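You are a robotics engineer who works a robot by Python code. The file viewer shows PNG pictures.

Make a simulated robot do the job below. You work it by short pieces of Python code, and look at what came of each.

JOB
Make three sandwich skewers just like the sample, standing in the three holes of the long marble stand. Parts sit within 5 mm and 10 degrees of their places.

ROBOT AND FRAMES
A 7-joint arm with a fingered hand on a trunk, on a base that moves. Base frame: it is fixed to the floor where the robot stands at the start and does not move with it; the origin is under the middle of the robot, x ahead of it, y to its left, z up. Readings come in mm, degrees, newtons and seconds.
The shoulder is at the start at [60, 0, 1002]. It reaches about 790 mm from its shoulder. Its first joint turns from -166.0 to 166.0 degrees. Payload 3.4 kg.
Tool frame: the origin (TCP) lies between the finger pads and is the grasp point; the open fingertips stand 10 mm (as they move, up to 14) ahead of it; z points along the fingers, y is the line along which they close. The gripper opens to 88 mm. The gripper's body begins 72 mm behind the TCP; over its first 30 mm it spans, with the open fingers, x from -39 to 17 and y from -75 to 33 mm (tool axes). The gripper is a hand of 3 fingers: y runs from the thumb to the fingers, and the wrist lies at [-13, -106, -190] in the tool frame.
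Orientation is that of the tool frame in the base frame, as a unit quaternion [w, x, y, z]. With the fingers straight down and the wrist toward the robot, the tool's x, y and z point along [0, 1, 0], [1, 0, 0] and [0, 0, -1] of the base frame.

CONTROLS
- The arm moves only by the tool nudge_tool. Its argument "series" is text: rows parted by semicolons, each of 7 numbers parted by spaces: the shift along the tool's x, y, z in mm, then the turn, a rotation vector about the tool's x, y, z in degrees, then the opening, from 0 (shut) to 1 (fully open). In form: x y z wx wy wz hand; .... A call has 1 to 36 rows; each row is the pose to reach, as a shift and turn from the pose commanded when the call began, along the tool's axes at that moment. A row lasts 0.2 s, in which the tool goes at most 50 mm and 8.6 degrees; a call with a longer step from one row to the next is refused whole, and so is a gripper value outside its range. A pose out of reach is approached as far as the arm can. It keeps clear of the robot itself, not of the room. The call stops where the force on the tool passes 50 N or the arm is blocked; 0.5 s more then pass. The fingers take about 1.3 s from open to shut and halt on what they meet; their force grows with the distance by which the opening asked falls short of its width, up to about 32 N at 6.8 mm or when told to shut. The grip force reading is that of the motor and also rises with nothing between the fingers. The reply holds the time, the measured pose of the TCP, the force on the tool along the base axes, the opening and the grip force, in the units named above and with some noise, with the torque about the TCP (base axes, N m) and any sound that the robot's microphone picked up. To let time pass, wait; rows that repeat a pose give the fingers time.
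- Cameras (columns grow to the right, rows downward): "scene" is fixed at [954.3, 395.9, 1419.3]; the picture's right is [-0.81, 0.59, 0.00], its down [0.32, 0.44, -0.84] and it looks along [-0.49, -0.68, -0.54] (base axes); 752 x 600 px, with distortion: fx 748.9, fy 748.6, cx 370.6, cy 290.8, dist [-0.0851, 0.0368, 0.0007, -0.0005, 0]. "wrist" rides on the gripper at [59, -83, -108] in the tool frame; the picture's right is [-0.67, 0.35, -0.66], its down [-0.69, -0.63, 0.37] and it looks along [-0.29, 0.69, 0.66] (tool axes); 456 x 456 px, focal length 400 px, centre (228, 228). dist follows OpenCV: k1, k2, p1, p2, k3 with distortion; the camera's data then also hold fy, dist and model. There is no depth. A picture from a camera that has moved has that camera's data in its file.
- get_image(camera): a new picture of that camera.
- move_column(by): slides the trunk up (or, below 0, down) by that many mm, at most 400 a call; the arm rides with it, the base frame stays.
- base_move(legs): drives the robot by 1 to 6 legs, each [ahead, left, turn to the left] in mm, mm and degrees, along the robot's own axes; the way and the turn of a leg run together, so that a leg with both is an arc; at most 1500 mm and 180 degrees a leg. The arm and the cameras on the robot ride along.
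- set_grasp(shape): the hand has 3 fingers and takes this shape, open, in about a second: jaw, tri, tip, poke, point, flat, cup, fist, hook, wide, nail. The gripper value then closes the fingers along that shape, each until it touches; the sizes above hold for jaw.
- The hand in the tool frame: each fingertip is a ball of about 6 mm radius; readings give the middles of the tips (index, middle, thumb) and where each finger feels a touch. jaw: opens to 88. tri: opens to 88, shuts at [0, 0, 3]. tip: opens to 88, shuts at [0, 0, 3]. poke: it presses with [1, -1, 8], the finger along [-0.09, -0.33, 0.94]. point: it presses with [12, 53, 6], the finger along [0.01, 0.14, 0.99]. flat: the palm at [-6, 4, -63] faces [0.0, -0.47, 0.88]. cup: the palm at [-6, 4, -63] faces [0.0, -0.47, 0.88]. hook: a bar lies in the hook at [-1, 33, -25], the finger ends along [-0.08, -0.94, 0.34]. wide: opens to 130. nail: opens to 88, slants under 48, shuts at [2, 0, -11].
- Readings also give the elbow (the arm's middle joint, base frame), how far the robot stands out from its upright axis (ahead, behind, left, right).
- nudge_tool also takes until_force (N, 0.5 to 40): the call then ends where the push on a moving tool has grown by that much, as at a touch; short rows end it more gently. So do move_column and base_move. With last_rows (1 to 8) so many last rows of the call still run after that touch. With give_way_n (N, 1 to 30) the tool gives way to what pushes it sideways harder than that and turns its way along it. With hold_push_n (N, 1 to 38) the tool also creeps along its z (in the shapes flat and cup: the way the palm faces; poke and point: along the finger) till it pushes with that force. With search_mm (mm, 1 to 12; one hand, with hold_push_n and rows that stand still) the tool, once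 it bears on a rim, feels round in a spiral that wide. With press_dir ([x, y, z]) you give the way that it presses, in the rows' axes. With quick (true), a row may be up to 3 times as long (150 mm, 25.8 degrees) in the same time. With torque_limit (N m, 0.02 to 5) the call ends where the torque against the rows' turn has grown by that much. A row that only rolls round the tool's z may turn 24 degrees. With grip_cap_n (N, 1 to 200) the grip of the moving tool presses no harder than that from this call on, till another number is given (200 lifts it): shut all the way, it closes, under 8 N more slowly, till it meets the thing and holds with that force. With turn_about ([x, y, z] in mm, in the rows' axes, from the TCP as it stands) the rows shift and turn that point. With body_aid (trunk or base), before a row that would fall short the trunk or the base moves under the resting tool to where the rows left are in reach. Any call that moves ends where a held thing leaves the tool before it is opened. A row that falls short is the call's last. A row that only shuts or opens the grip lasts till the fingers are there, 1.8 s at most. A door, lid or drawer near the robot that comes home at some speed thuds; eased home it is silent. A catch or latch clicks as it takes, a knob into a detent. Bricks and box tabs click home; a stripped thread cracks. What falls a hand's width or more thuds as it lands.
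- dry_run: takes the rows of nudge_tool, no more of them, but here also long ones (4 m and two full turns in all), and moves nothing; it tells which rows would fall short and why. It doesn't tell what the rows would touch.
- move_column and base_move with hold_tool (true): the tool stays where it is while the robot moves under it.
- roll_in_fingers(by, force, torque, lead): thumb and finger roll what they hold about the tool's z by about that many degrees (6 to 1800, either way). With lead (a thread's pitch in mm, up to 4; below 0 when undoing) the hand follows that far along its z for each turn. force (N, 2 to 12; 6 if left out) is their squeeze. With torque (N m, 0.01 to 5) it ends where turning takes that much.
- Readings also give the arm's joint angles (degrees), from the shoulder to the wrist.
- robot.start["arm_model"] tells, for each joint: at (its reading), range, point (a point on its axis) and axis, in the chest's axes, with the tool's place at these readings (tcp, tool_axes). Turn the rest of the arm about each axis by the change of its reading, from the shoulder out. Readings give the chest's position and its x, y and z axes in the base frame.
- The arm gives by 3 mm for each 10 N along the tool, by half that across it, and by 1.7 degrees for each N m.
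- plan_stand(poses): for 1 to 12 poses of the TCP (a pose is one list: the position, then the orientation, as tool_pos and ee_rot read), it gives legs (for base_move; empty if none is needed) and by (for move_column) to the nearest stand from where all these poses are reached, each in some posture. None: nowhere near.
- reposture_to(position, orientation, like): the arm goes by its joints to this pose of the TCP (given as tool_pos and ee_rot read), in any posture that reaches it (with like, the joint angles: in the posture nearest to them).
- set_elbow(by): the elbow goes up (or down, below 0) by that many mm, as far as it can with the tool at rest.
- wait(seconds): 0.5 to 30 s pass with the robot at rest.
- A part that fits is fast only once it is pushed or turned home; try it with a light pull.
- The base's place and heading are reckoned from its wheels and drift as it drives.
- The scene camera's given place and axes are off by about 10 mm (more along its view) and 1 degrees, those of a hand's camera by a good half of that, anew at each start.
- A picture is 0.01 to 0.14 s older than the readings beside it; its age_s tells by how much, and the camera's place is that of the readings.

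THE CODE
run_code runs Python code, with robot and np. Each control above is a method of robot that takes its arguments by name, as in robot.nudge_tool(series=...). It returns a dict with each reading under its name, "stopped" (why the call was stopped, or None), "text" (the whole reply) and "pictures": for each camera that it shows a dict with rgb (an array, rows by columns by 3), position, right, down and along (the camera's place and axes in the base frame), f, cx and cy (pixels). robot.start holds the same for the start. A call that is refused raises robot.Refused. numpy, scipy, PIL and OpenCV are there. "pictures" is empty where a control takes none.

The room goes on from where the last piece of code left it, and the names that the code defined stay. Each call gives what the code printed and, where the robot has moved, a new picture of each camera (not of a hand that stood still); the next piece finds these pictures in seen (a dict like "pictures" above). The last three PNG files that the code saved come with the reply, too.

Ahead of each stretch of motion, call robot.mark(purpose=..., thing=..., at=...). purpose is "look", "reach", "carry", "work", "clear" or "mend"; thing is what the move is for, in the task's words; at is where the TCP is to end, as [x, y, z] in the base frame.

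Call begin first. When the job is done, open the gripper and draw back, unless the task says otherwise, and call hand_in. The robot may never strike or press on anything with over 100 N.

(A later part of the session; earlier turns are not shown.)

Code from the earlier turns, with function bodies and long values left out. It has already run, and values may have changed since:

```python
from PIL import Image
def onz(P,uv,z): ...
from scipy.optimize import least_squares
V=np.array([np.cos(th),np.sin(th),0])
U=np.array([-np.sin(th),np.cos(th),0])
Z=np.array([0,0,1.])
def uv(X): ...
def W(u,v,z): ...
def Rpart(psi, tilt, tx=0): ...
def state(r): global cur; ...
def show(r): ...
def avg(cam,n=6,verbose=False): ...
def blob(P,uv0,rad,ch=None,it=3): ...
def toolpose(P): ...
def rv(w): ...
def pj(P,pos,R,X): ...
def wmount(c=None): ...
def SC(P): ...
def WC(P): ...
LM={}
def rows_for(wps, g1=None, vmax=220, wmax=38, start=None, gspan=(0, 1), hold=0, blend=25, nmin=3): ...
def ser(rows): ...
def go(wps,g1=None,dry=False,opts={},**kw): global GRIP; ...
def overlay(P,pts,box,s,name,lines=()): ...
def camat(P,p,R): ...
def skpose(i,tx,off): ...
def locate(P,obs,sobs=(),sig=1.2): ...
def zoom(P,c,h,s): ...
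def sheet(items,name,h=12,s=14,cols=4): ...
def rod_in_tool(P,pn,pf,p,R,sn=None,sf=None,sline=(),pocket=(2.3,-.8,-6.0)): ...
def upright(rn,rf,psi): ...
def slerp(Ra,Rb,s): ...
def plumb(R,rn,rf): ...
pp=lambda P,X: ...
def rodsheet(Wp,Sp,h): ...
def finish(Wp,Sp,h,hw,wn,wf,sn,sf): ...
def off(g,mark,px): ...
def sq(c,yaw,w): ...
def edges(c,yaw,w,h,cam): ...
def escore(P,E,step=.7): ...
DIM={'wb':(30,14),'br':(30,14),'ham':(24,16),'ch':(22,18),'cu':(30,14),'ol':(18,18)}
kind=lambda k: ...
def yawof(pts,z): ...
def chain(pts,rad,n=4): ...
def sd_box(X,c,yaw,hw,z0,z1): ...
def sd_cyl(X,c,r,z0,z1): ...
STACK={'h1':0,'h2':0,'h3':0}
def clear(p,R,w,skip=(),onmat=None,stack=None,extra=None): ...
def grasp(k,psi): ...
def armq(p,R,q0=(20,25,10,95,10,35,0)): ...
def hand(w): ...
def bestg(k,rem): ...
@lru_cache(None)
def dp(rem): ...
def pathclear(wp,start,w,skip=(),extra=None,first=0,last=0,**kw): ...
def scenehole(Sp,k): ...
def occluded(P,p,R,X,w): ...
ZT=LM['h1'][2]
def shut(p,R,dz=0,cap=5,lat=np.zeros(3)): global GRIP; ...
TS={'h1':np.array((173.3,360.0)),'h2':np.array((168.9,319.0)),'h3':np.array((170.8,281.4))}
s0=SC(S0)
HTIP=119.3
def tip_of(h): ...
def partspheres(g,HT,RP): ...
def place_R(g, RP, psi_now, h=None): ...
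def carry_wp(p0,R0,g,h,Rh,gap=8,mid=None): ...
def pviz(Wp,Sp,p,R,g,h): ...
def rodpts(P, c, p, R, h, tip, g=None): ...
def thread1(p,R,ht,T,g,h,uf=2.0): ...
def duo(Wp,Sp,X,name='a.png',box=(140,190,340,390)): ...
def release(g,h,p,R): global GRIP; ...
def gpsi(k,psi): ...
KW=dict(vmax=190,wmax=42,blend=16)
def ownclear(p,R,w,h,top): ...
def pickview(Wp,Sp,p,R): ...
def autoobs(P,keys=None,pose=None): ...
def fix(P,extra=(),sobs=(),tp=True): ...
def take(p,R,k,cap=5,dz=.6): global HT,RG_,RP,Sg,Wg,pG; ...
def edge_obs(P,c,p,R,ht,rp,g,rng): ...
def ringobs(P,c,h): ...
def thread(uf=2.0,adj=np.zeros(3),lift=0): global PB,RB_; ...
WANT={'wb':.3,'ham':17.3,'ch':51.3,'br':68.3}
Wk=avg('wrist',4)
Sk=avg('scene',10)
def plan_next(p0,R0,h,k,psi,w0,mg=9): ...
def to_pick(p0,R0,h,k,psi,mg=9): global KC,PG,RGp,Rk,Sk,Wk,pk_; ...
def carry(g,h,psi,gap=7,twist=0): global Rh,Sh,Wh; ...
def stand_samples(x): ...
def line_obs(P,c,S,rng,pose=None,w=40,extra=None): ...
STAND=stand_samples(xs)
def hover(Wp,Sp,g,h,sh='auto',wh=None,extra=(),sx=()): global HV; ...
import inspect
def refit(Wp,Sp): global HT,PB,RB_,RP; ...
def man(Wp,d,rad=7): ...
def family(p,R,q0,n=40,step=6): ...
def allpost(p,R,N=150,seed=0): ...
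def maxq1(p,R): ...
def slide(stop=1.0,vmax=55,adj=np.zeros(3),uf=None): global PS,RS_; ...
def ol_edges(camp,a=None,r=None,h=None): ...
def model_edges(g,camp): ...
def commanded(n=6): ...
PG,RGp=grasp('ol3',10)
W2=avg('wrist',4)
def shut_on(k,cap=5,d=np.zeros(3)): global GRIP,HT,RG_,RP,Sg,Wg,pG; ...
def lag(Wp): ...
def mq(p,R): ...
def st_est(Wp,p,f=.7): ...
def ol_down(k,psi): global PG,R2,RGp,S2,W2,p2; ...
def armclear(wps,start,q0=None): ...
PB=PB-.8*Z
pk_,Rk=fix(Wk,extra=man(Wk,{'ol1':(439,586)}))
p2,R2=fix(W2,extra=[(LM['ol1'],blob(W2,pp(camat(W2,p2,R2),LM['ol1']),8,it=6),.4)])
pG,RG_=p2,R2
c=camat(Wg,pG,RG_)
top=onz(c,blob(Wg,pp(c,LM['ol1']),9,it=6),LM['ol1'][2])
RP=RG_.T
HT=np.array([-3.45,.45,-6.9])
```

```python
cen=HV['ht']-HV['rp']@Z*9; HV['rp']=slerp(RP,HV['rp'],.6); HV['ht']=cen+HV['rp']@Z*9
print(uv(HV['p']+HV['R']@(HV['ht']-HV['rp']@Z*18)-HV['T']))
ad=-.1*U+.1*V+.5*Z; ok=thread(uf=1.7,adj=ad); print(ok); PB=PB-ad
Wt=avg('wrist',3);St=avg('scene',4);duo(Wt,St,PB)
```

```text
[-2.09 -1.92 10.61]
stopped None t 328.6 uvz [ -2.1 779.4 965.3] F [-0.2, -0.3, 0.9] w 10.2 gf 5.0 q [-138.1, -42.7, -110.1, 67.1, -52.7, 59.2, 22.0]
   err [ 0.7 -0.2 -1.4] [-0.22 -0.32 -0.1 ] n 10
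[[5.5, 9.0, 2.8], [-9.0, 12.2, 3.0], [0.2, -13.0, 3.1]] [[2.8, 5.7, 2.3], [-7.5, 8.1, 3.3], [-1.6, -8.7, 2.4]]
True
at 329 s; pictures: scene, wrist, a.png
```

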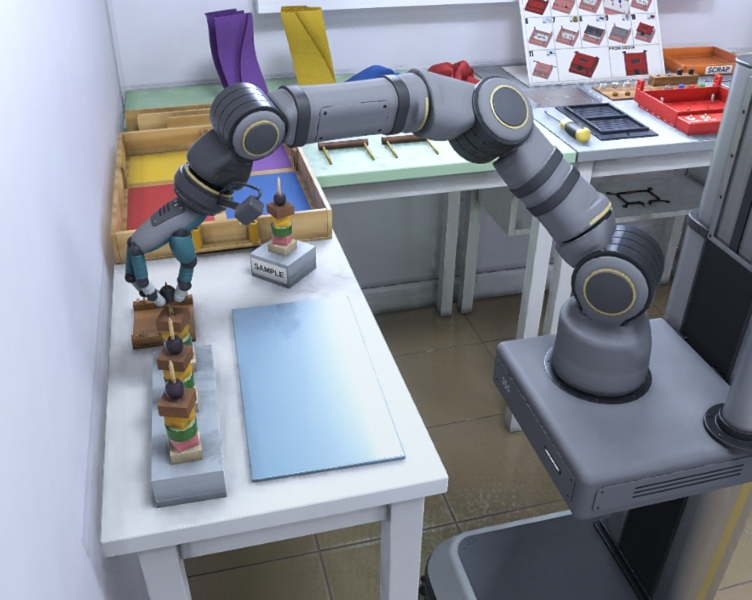

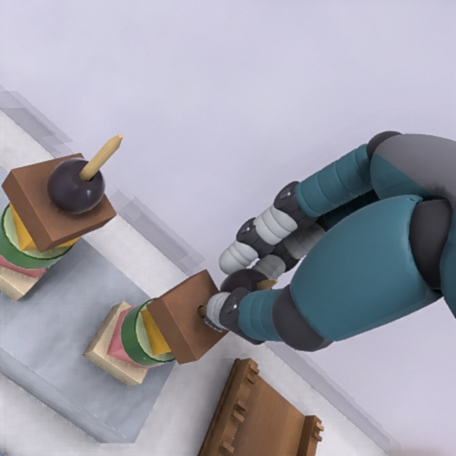

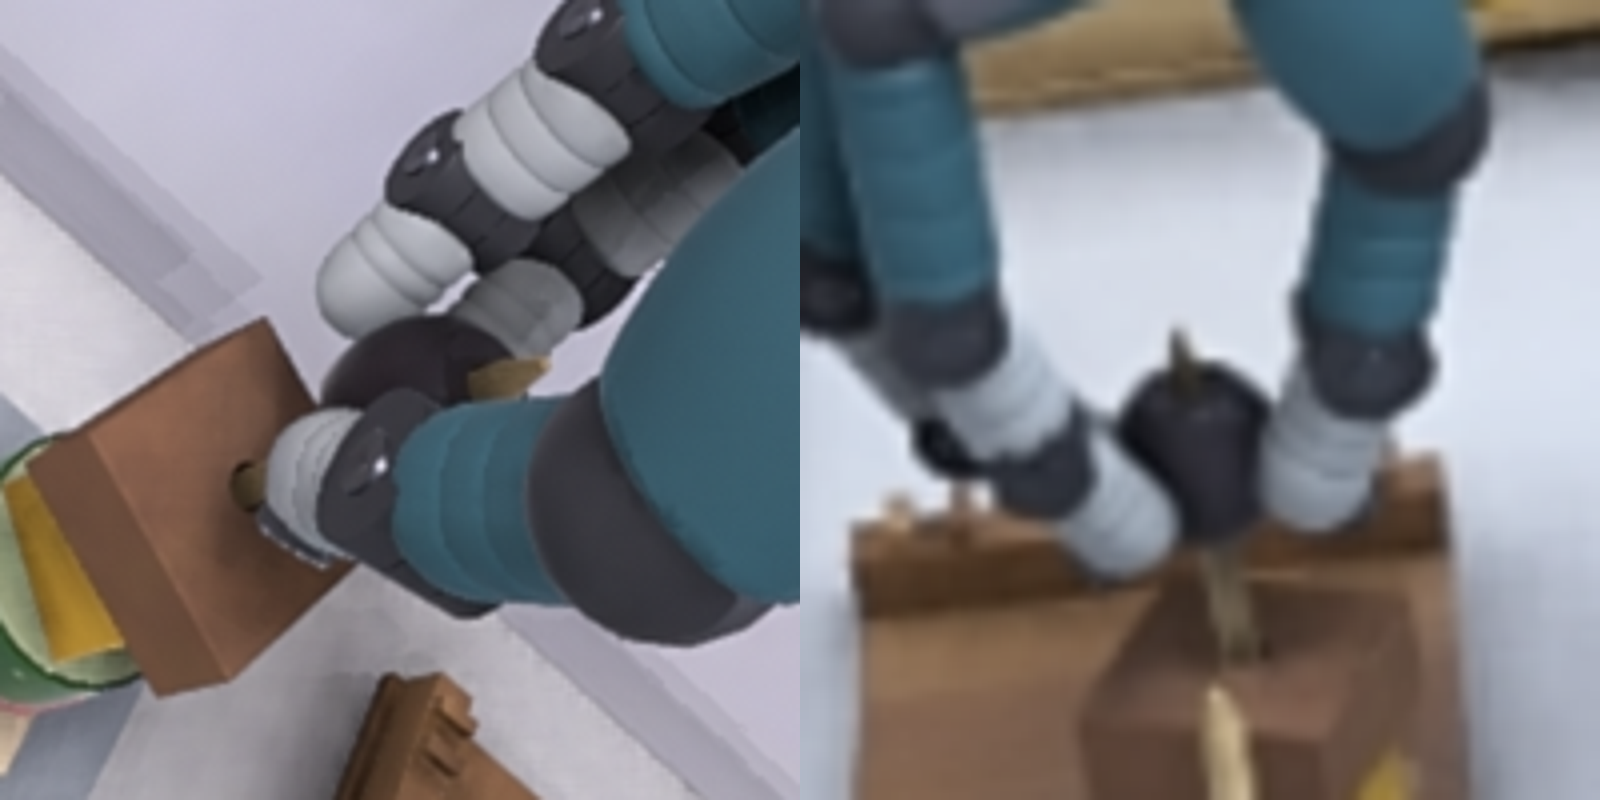

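```python
q=pp(s0,PB); tp=np.array([int(q[0])-40+37.8-.5,int(q[1])-45+32.9-.5]); print(tp,uv(onz(s0,tp,ZT+HTIP)-LM['h3']))
TS['h3']=tp; refit(Wt,St); o=uv(PB+RB_@HV['ht']-LM['h3']); print('olive top - axis',o)
slide(stop=.6,adj=-.15*(o[0]*U+o[1]*V),vmax=35)
Wt=avg('wrist',3);St=avg('scene',6);duo(Wt,St,PS); print(pp(s0,PS),pp(s0,LM['h3']+HTIP*Z))
```

```text
[165.3 281.4] [  1.43   3.76 119.31]
rods {'h1': (0, False), 'h2': (2, False), 'h3': (1, False)} lm 0 stand 8 edges 13 19 scene hole False n>2sig 0 dpose [-0.38  0.14  0.82] dHT [-0.22  0.34  0.32] dR [-3.81  0.09 -0.02]
bottom hole - tip [ -0.82   0.12 -25.45] sd [2.15 3.28 0.56] lean [2.69 3.82] dtip [1.27 0.06 0.  ] tilt [ 0.13 -2.65] yaw 9.8
refit - aim [ 0.21  0.45 -0.44]
olive top - axis [  1.91   3.11 111.84]
clear (np.float64(40.3), 'h2') own 7.2 low 0.6
stopped None t 330.0 uvz [ -5.2 777.2 946.9] F [0.6, -0.5, 0.1] w 10.2 gf 4.8 q [-136.0, -42.6, -110.3, 71.3, -53.2, 56.1, 23.4]
   err [ 0.3  0.4 -1.6] [-0.18 -0.21 -0.07] n 5
[[5.5, 9.0, 2.8], [-9.0, 12.9, 3.6], [0.2, -13.0, 3.1]] [[3.6, 6.1, 2.6], [-8.6, 7.5, 3.4], [-1.1, -8.1, 3.9]]
[172.62 305.99] [168.71 280.36]
at 330 s; pictures: scene, wrist, a.png
```

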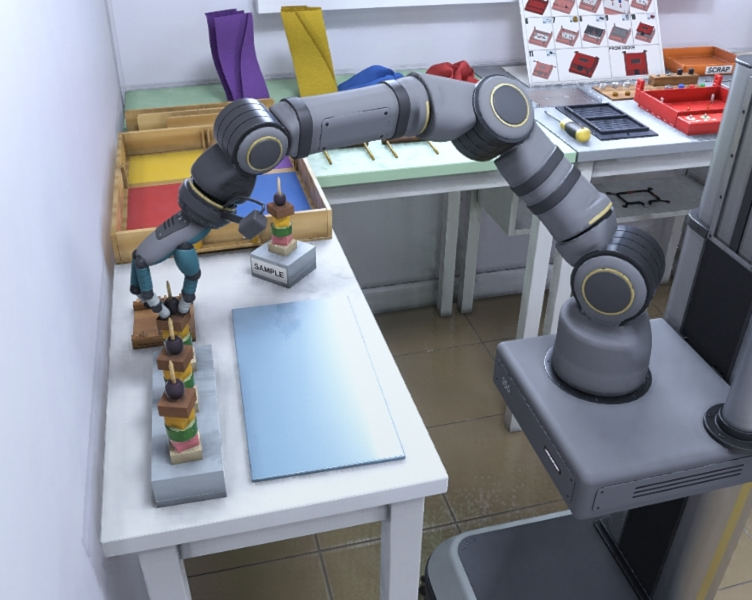

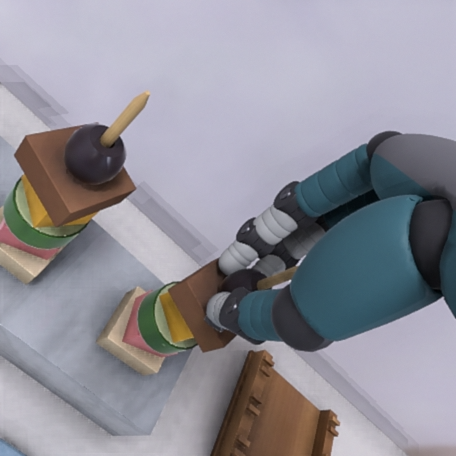

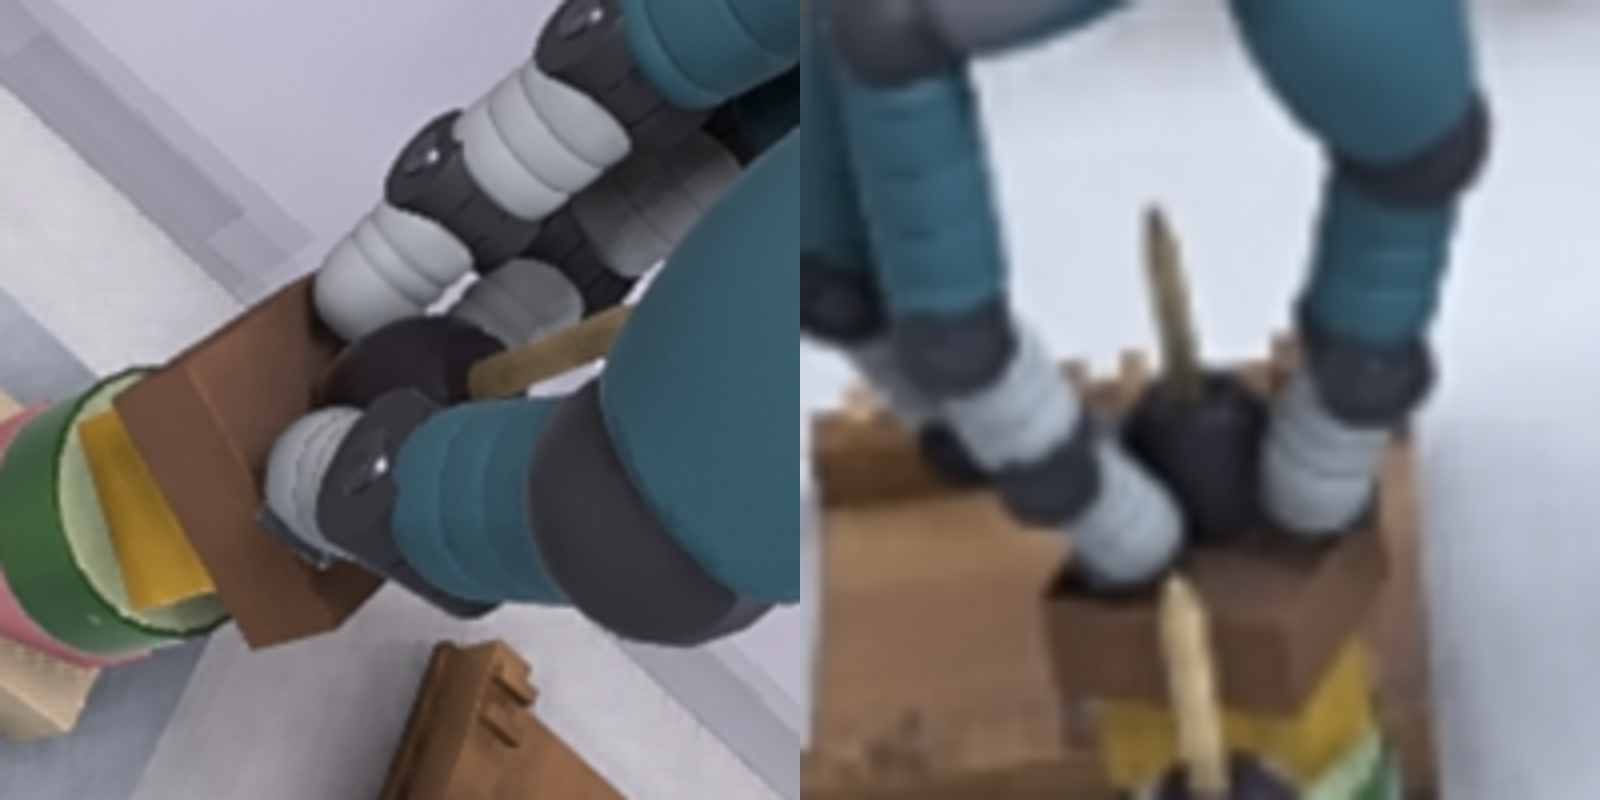

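```python
best=[]
for u in range(-40,50,15):
  for v in range(590,680,20):
    for z in range(1000,1080,20):
      for psi in(0,10,20):
        p=W(u,v,z); R=Rpart(psi,0); c=camat(Wt,p,R); X=[LM[h]+zz*Z+d for h in TS for zz,d in((0,18*U),(0,-18*U-18*V),(45,-16*U),(70,-20*U),(120,0*U))]
        Q=np.array([pp(c,x) for x in X]); m=min(Q.min(),455-Q.max())
        if m>8 and not any(occluded(c,p,R,x,88) for x in X): best.append((round(np.linalg.norm(p-PS)+psi),u,v,z,psi,round(m)))
print(sorted(best)[:8])
```

```text
[(139, 5, 670, 1000, 20, 20), (144, 35, 670, 1020, 10, 61), (149, 5, 670, 1020, 20, 42), (151, 20, 670, 1020, 20, 62), (152, 35, 650, 1000, 10, 33), (153, 20, 670, 1040, 10, 51), (156, 35, 670, 1040, 10, 63), (159, 35, 670, 1060, 0, 19)]
at 330 s; pictures: none, as the robot has not moved
```

```python
pf,Rf=W(30,620,1030),Rpart(10,0)
wp=[(PS+48*Z-3*RS_[:,0],RS_),(PS+72*Z-45*V,slerp(RS_,Rf,.3)),(pf,Rf)]
rows=rows_for(wp,1.0,start=(PS,RS_),gspan=(.45,1.),**KW) if 'gspan' in inspect.signature(rows_for).parameters else None
STACK3=dict(STACK); STACK3['h3']=94
for x in rows:
    p,R=PS+RS_@x[:3],RS_@rv(x[3:6]); w=max(27,x[6]*88); print(uv(p).round(0),round(w),clear(p,R,w,stack=STACK3,onmat=()),round(ownclear(p,R,w,'h3',94),1))
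print(robot.dry_run(series=ser(rows))['text'][:40])
```

```text
[ -6. 777. 960.] 27 (np.float64(-4.5), 'h3') 9.2
[ -7. 776. 989.] 27 (np.float64(9.4), 'h3') 9.4
[  -6.  749. 1011.] 27 (np.float64(21.2), 'h3') 21.2
[   0.  714. 1022.] 27 (np.float64(46.3), 'h3') 46.3
[  12.  678. 1025.] 28 (np.float64(74.0), 'h3') 74.0
[  22.  646. 1028.] 48 (np.float64(98.2), 'h3') 98.2
[  28.  626. 1029.] 68 (np.float64(111.1), 'h3') 111.3
[  30.  620. 1030.] 88 (np.float64(108.2), 'h2') 111.2
every row is in reach
fingertips at the
at 330 s; pictures: scene, wrist
```

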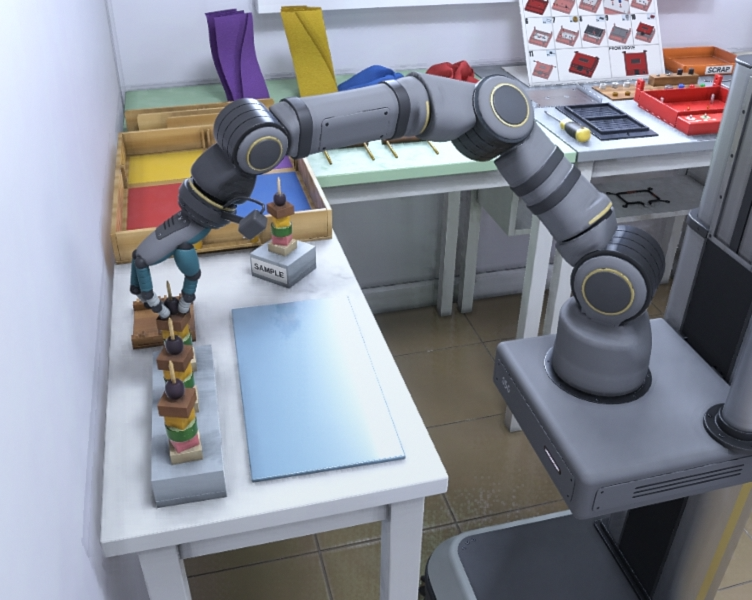

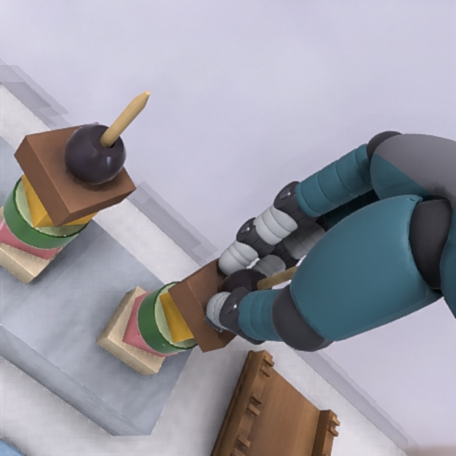

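```python
release('ol','h3',PS,RS_)
wp=[(PS+56*Z-3*RS_[:,0],RS_),(PS+76*Z-45*V,slerp(RS_,Rf,.3)),(pf,Rf)]
robot.mark(purpose='clear',thing='three sandwich skewers',at=list(pf))
r=go(wp,1.0,start=(PS,RS_),gspan=(.4,.9),**KW)
Wf=avg('wrist',8); Sf=avg('scene',12)
a_=overlay(WC(Wf),[],(0,0,330,330),3,None); b_=overlay(SC(Sf),[],(130,165,330,495),3,None); Image.fromarray(np.hstack([a_,b_])).save('a.png')
```

```text
stopped None t 331.4 uvz [ -4.7 777.2 946.8] F [-0.1, -0.1, 0.5] w 24.8 gf 0.0 q [-136.0, -42.6, -110.3, 71.3, -53.2, 56.1, 23.5]
[[5.0, 19.8, 3.4], [-8.6, 18.9, 3.0], [-0.2, -20.0, 3.1]] None
stopped None t 334.2 uvz [  32.   619.3 1026.4] F [0.2, -0.1, -0.1] w 81.5 gf 0.1 q [-83.6, -29.7, -60.7, 100.0, -36.5, 59.3, 17.1]
   err [ 1.2  0.3 -3. ] [-0.6  -0.12 -0.09] n 8
at 342 s; pictures: scene, wrist, a.png
```

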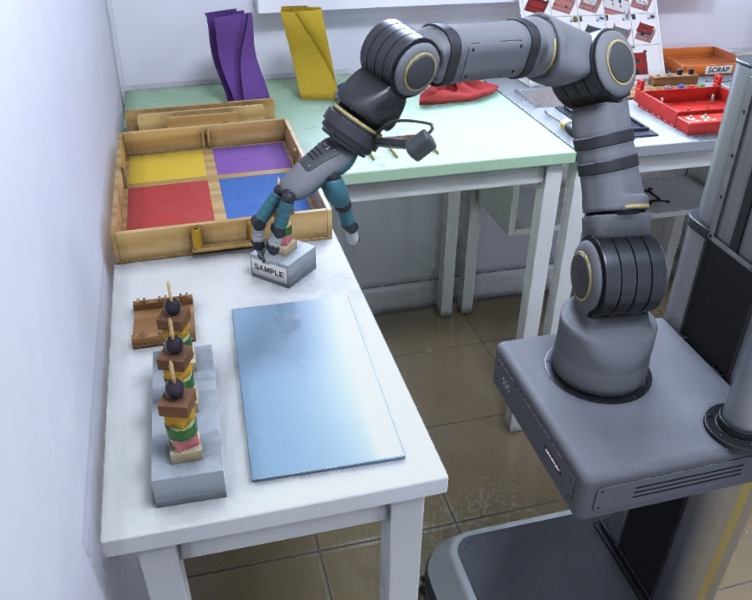

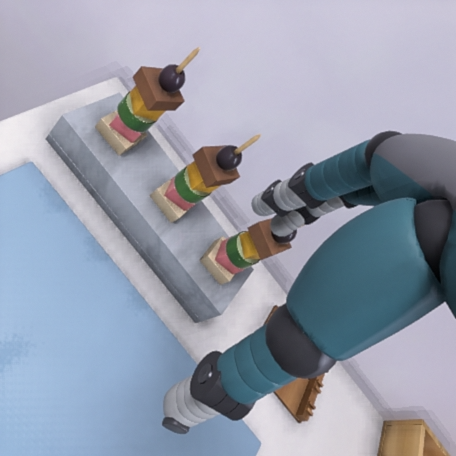

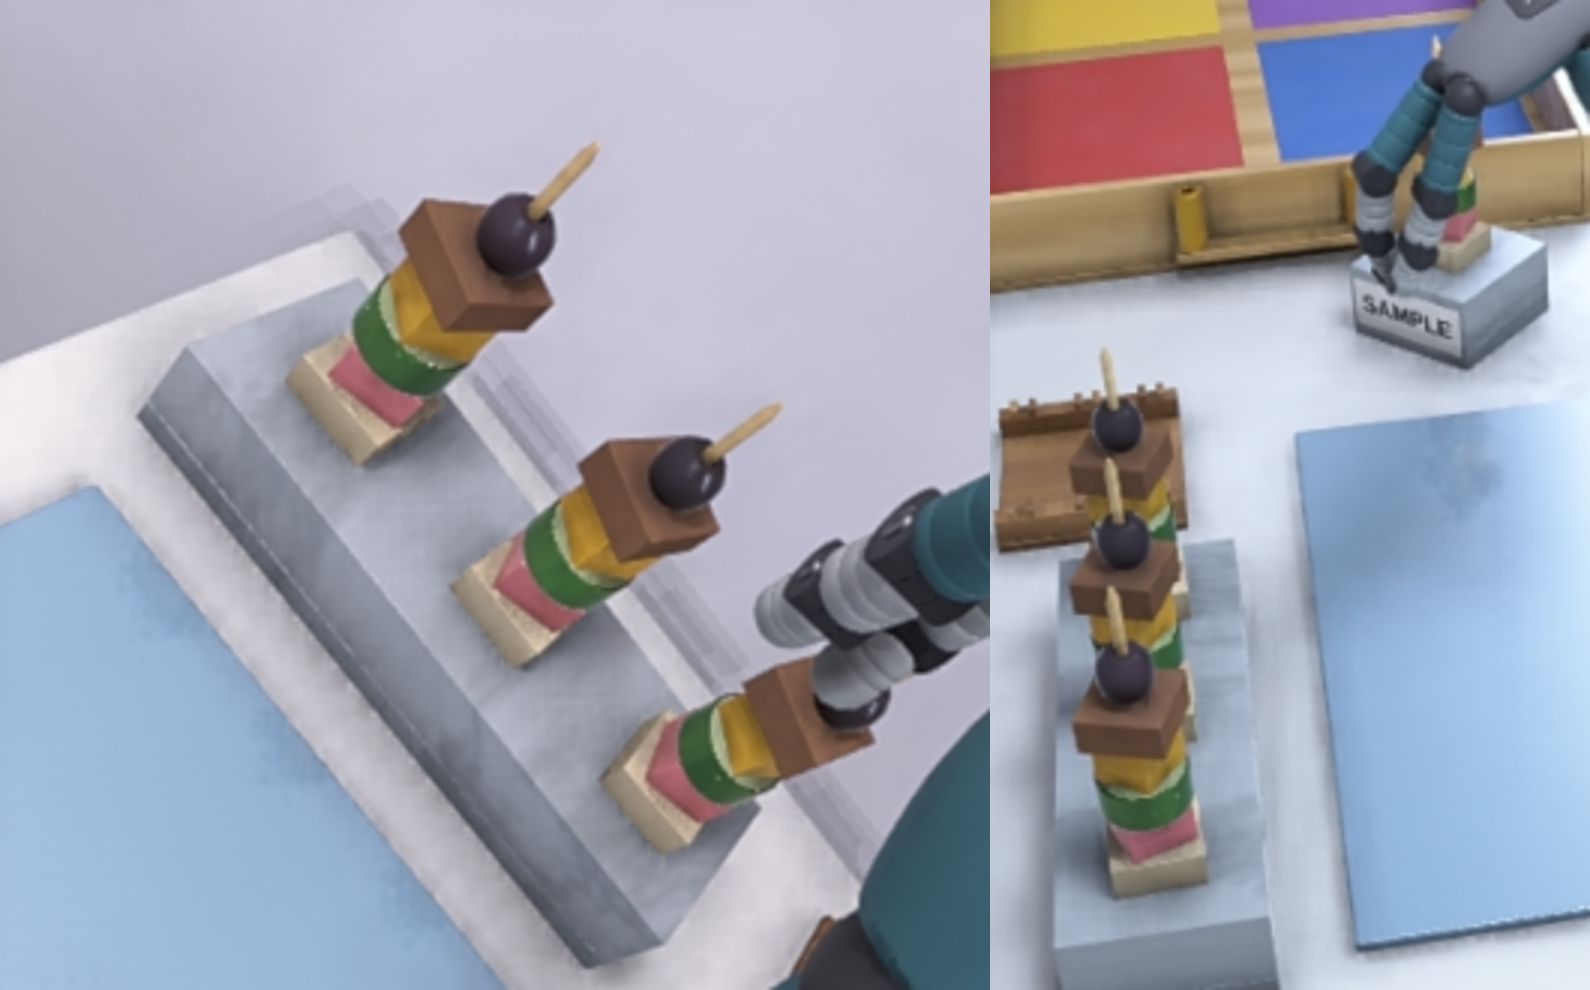

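```python
Wf=avg('wrist',8); Sf=avg('scene',12)
p,R=toolpose(Wf); a,B=wmount()
x=np.zeros(6)
for rng in(4,2.5,1.5):
    q,Q=p+x[:3],rv(x[3:])@R; SO=line_obs(Wf,camat(Wf,q,Q),STAND,rng,(q,Q),92,np.zeros((0,4))); SX=np.array([STAND[e[0]][0] for e in SO])
    tips_=[(tip_of('h1'),(np.array([596,146])+.5)/3-.5),(tip_of('h2'),(np.array([779,406])+.5)/3-.5)]
    def res(x):
        q,Q=p+x[:3],rv(x[3:])@R
        return np.concatenate([x[:3]/1.5,x[3:]/.3,((pj(Wf,q+Q@a,Q@B,SX)-[e[1] for e in SO])*[e[2] for e in SO]).sum(1)/.6]+[(pj(Wf,q+Q@a,Q@B,X)[0]-px)/.8 for X,px in tips_])
    x=least_squares(res,x,loss='soft_l1').x
print(len(SO),uv(x[:3]),x[3:]); c=camat(Wf,p+x[:3],rv(x[3:])@R); sc=SC(Sf)
def wires(cam):
    L=[];P=[]
    for h in TS:
        z=0
        for g in('wb','ham','cu','ch','br','ol'):
            w,hh=DIM[g]; z+=hh; T=LM[h]+z*Z
            if g in WANT: L+=[np.array([e[0],e[1]]) for e in edges(T,WANT[g],w,hh,cam['position']) if e[2]!='top' or g=='br']
            elif g=='ol': P+=[T+e[0] for e in ol_edges(cam['position']-T)][::2]
        P.append(LM[h]+HTIP*Z)
    return P,L
P,L=wires(c); a_=overlay(c,P,(80,30,320,300),4,None,L)
P,L=wires(sc); b_=overlay(sc,P,(145,260,225,476),5,None,L)
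Image.fromarray(np.hstack([a_,b_])).save('a.png')
```

```text
27 [-1.11  0.51  0.47] [ 0.14  0.04 -0.04]
at 350 s; pictures: a.png
```

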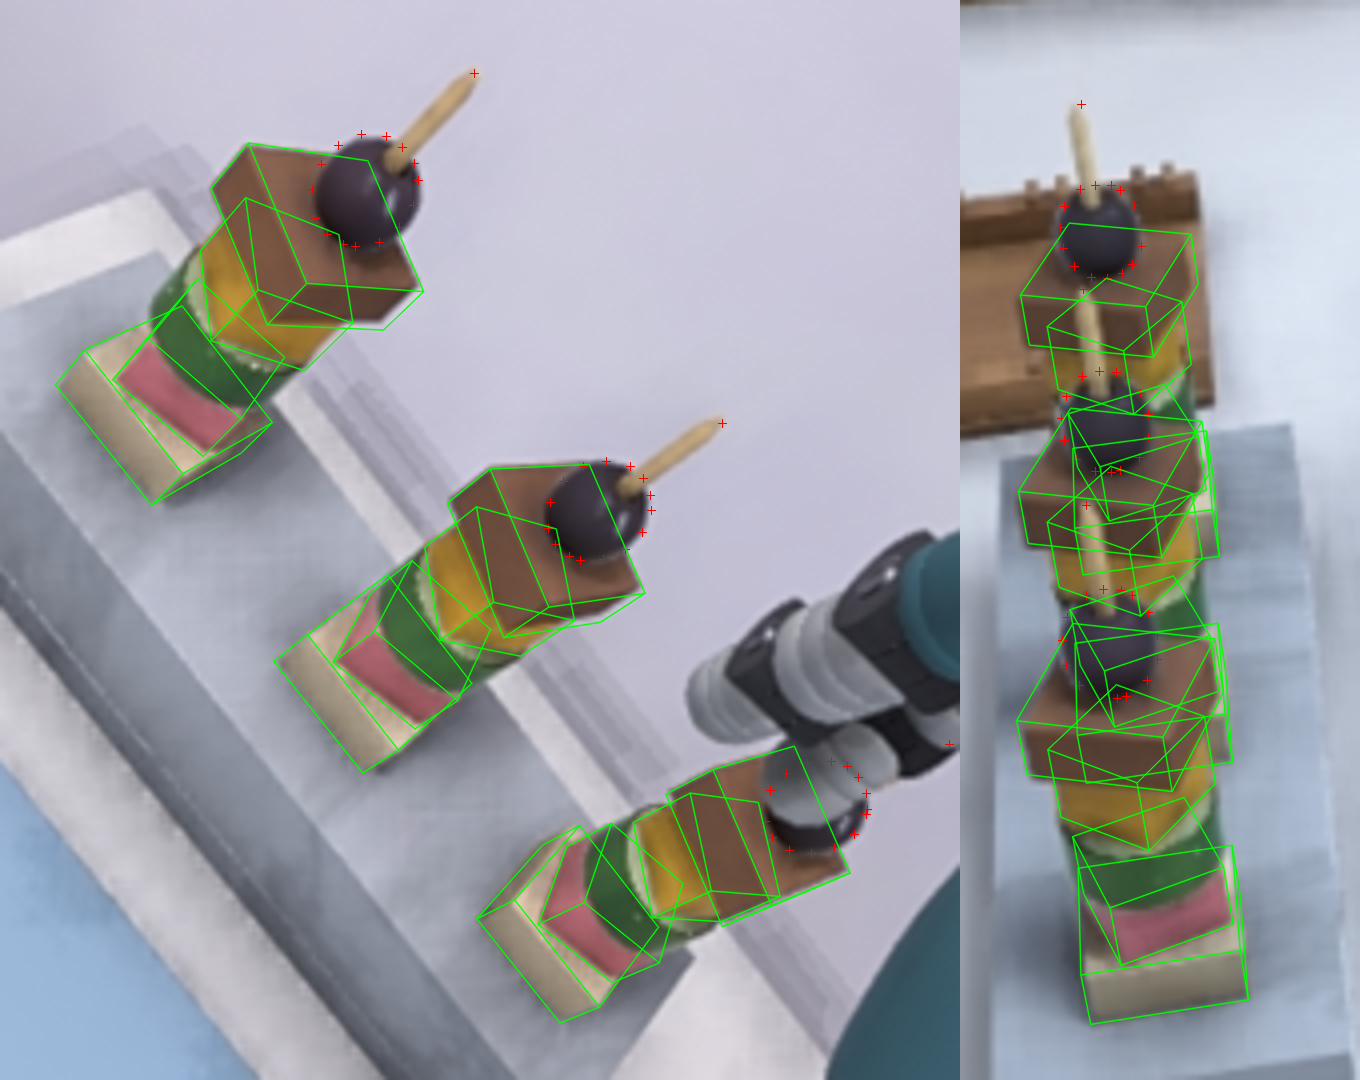

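```python
r=state(robot.wait(seconds=2)); show(r); print(r['text'][:700])
W3=avg('wrist',4); S3=avg('scene',6)
def dif(A,B):
    a=A['rgb'].astype(float); b=B['rgb'].astype(float); b*=a.mean((0,1))/b.mean((0,1)); return np.clip(np.abs(a-b).max(2)*5,0,255).astype(np.uint8)
d1=dif(Wf,W3); d2=dif(Sf,S3)
im=np.zeros((600,456+752),np.uint8); im[:456,:456]=d1; im[:,456:]=d2; Image.fromarray(im).save('a.png')
# sample and rack against the pictures from before skewer 1's cucumber
Image.fromarray(np.hstack([overlay(SC(Sk),[],(235,165,335,295),6,None),overlay(SC(S3),[],(235,165,335,295),6,None),overlay(SC(S3),[],(135,340,235,470),6,None)])).save('b.png')
```

```text
stopped None t 354.4 uvz [  32.   619.3 1026.4] F [0.8, 0.2, -0.1] w 81.5 gf 0.1 q [-83.6, -29.7, -60.7, 100.0, -36.5, 59.3, 17.1]
time_s: 354.4
tool_pos: [583.4, -210.1, 1026.4]
ee_rot: [0.005, 0.782, 0.623, -0.002]
wrist_force: [0.8, 0.2, -0.1]
mean force: [-0.08, 0.22, 0.04]
moment: [-0.01, -0.01, -0.01]
width: 81.5
gripper_force: 0.1
shape: jaw
fingertips: [[5.1, 47.8, 3.0], [-8.4, 50.1, 3.8], [0.1, -50.4, 1.1]]
joint angles: [-83.6, -29.7, -60.7, 100.0, -36.5, 59.3, 17.1]
elbow: [173.0, -195.2, 1159.5]
trunk travel left (down, up): [-396.0, 194.0]
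robot x, y, heading: [148.2, -57.6, -22.2]
stands out: [531.0, 273.0, 279.0, 268.0]
chest position: [142.3, -57.1, 922.6]
chest axes: [[0.9261, -0.3772, 0.0005], [0.3772, 0.9261, -0.0003], [-0.0003, 0.0005, 1.0]]
at 358 s; pictures: scene, wrist, a.png, b.png
```

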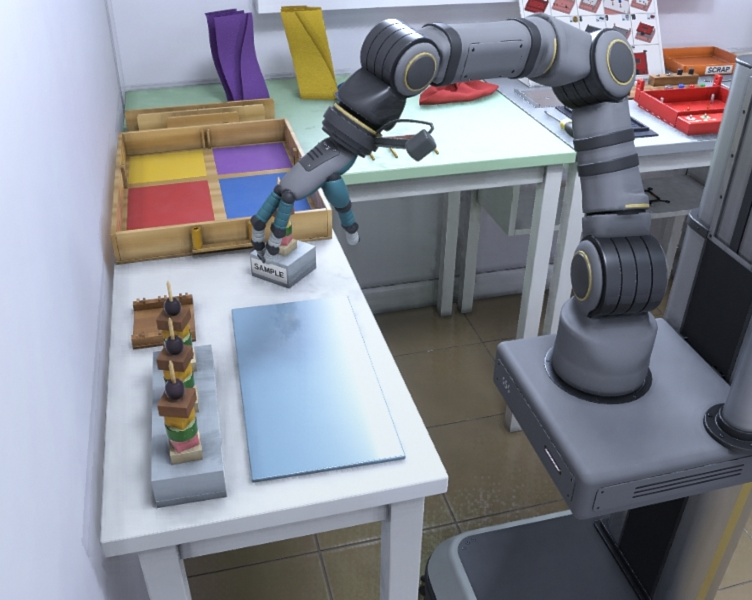

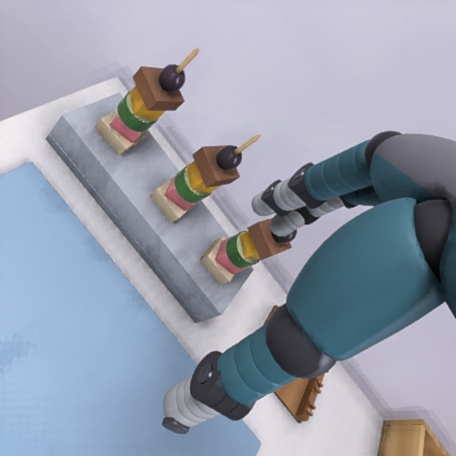

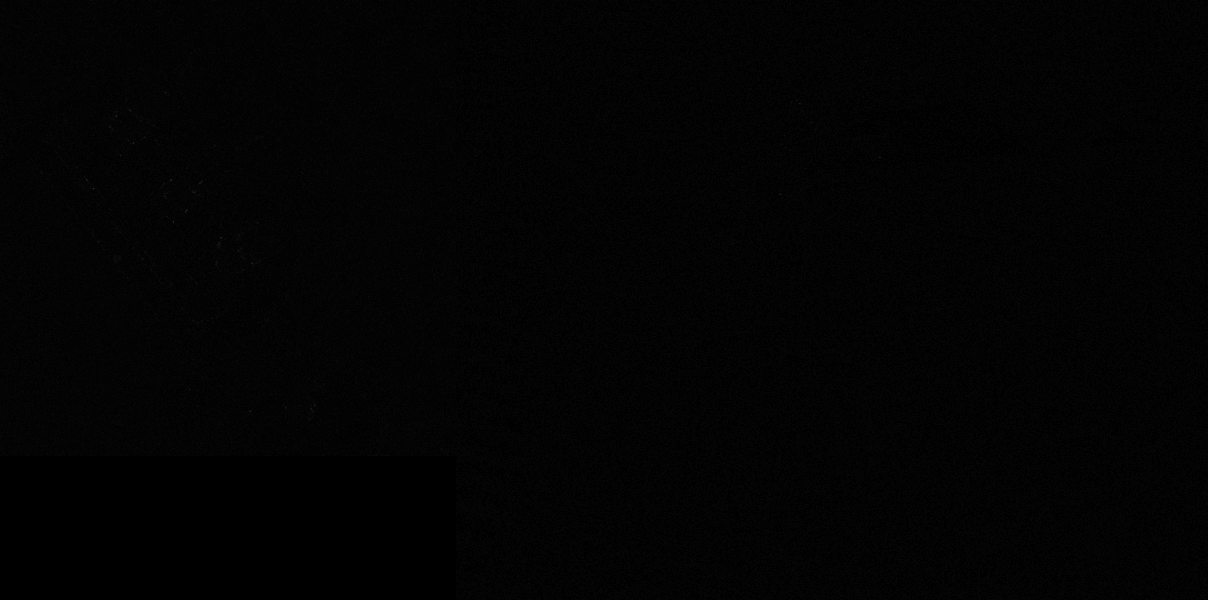

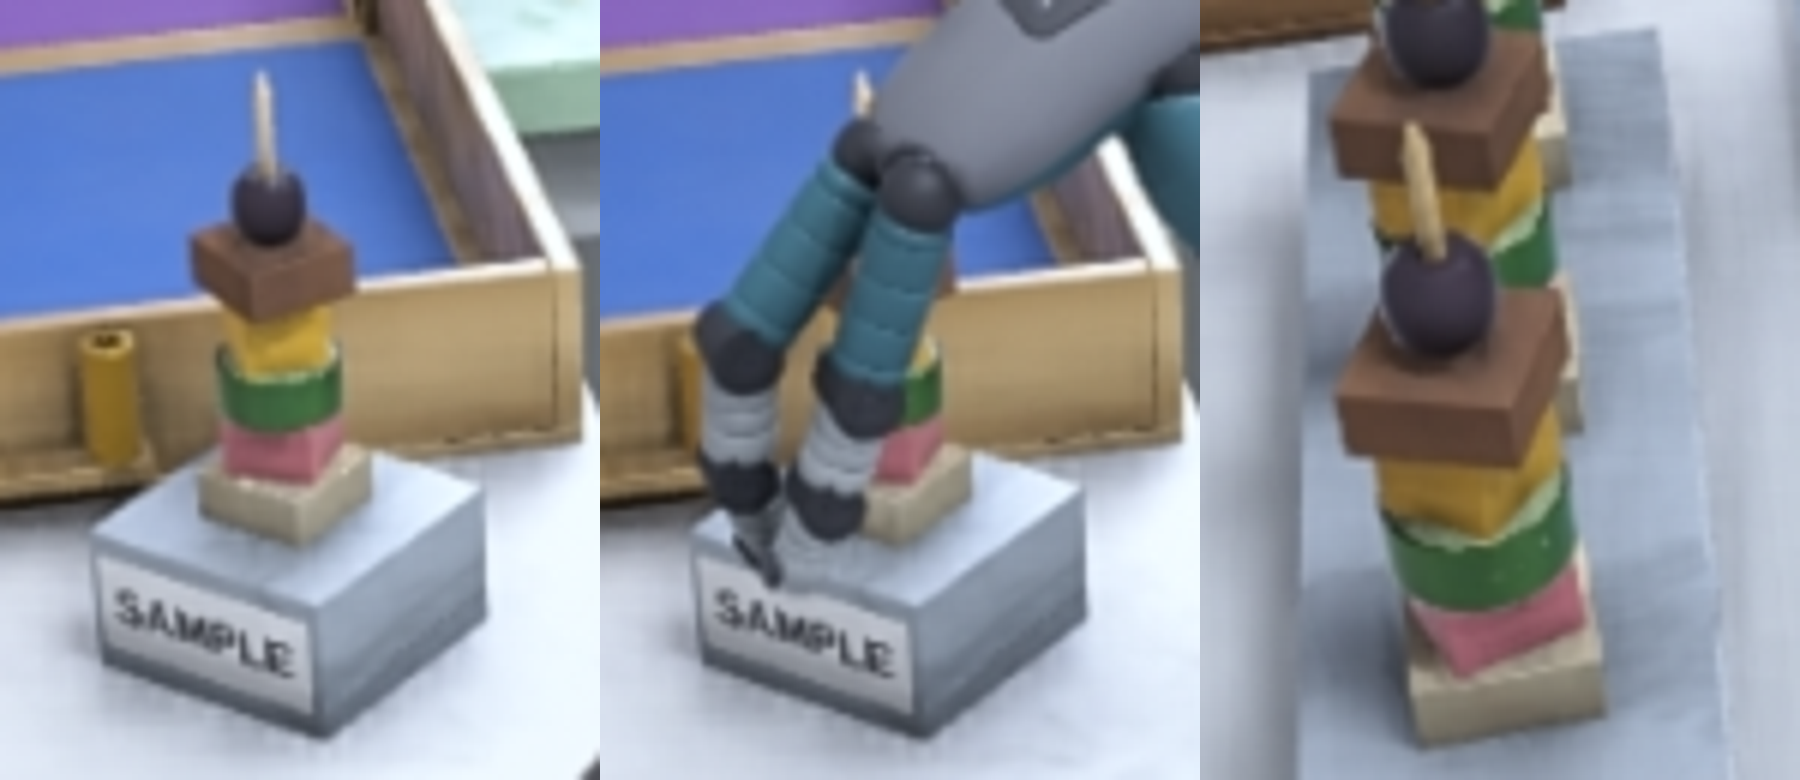

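Request:
hand_in()

```text
Handed in.
```

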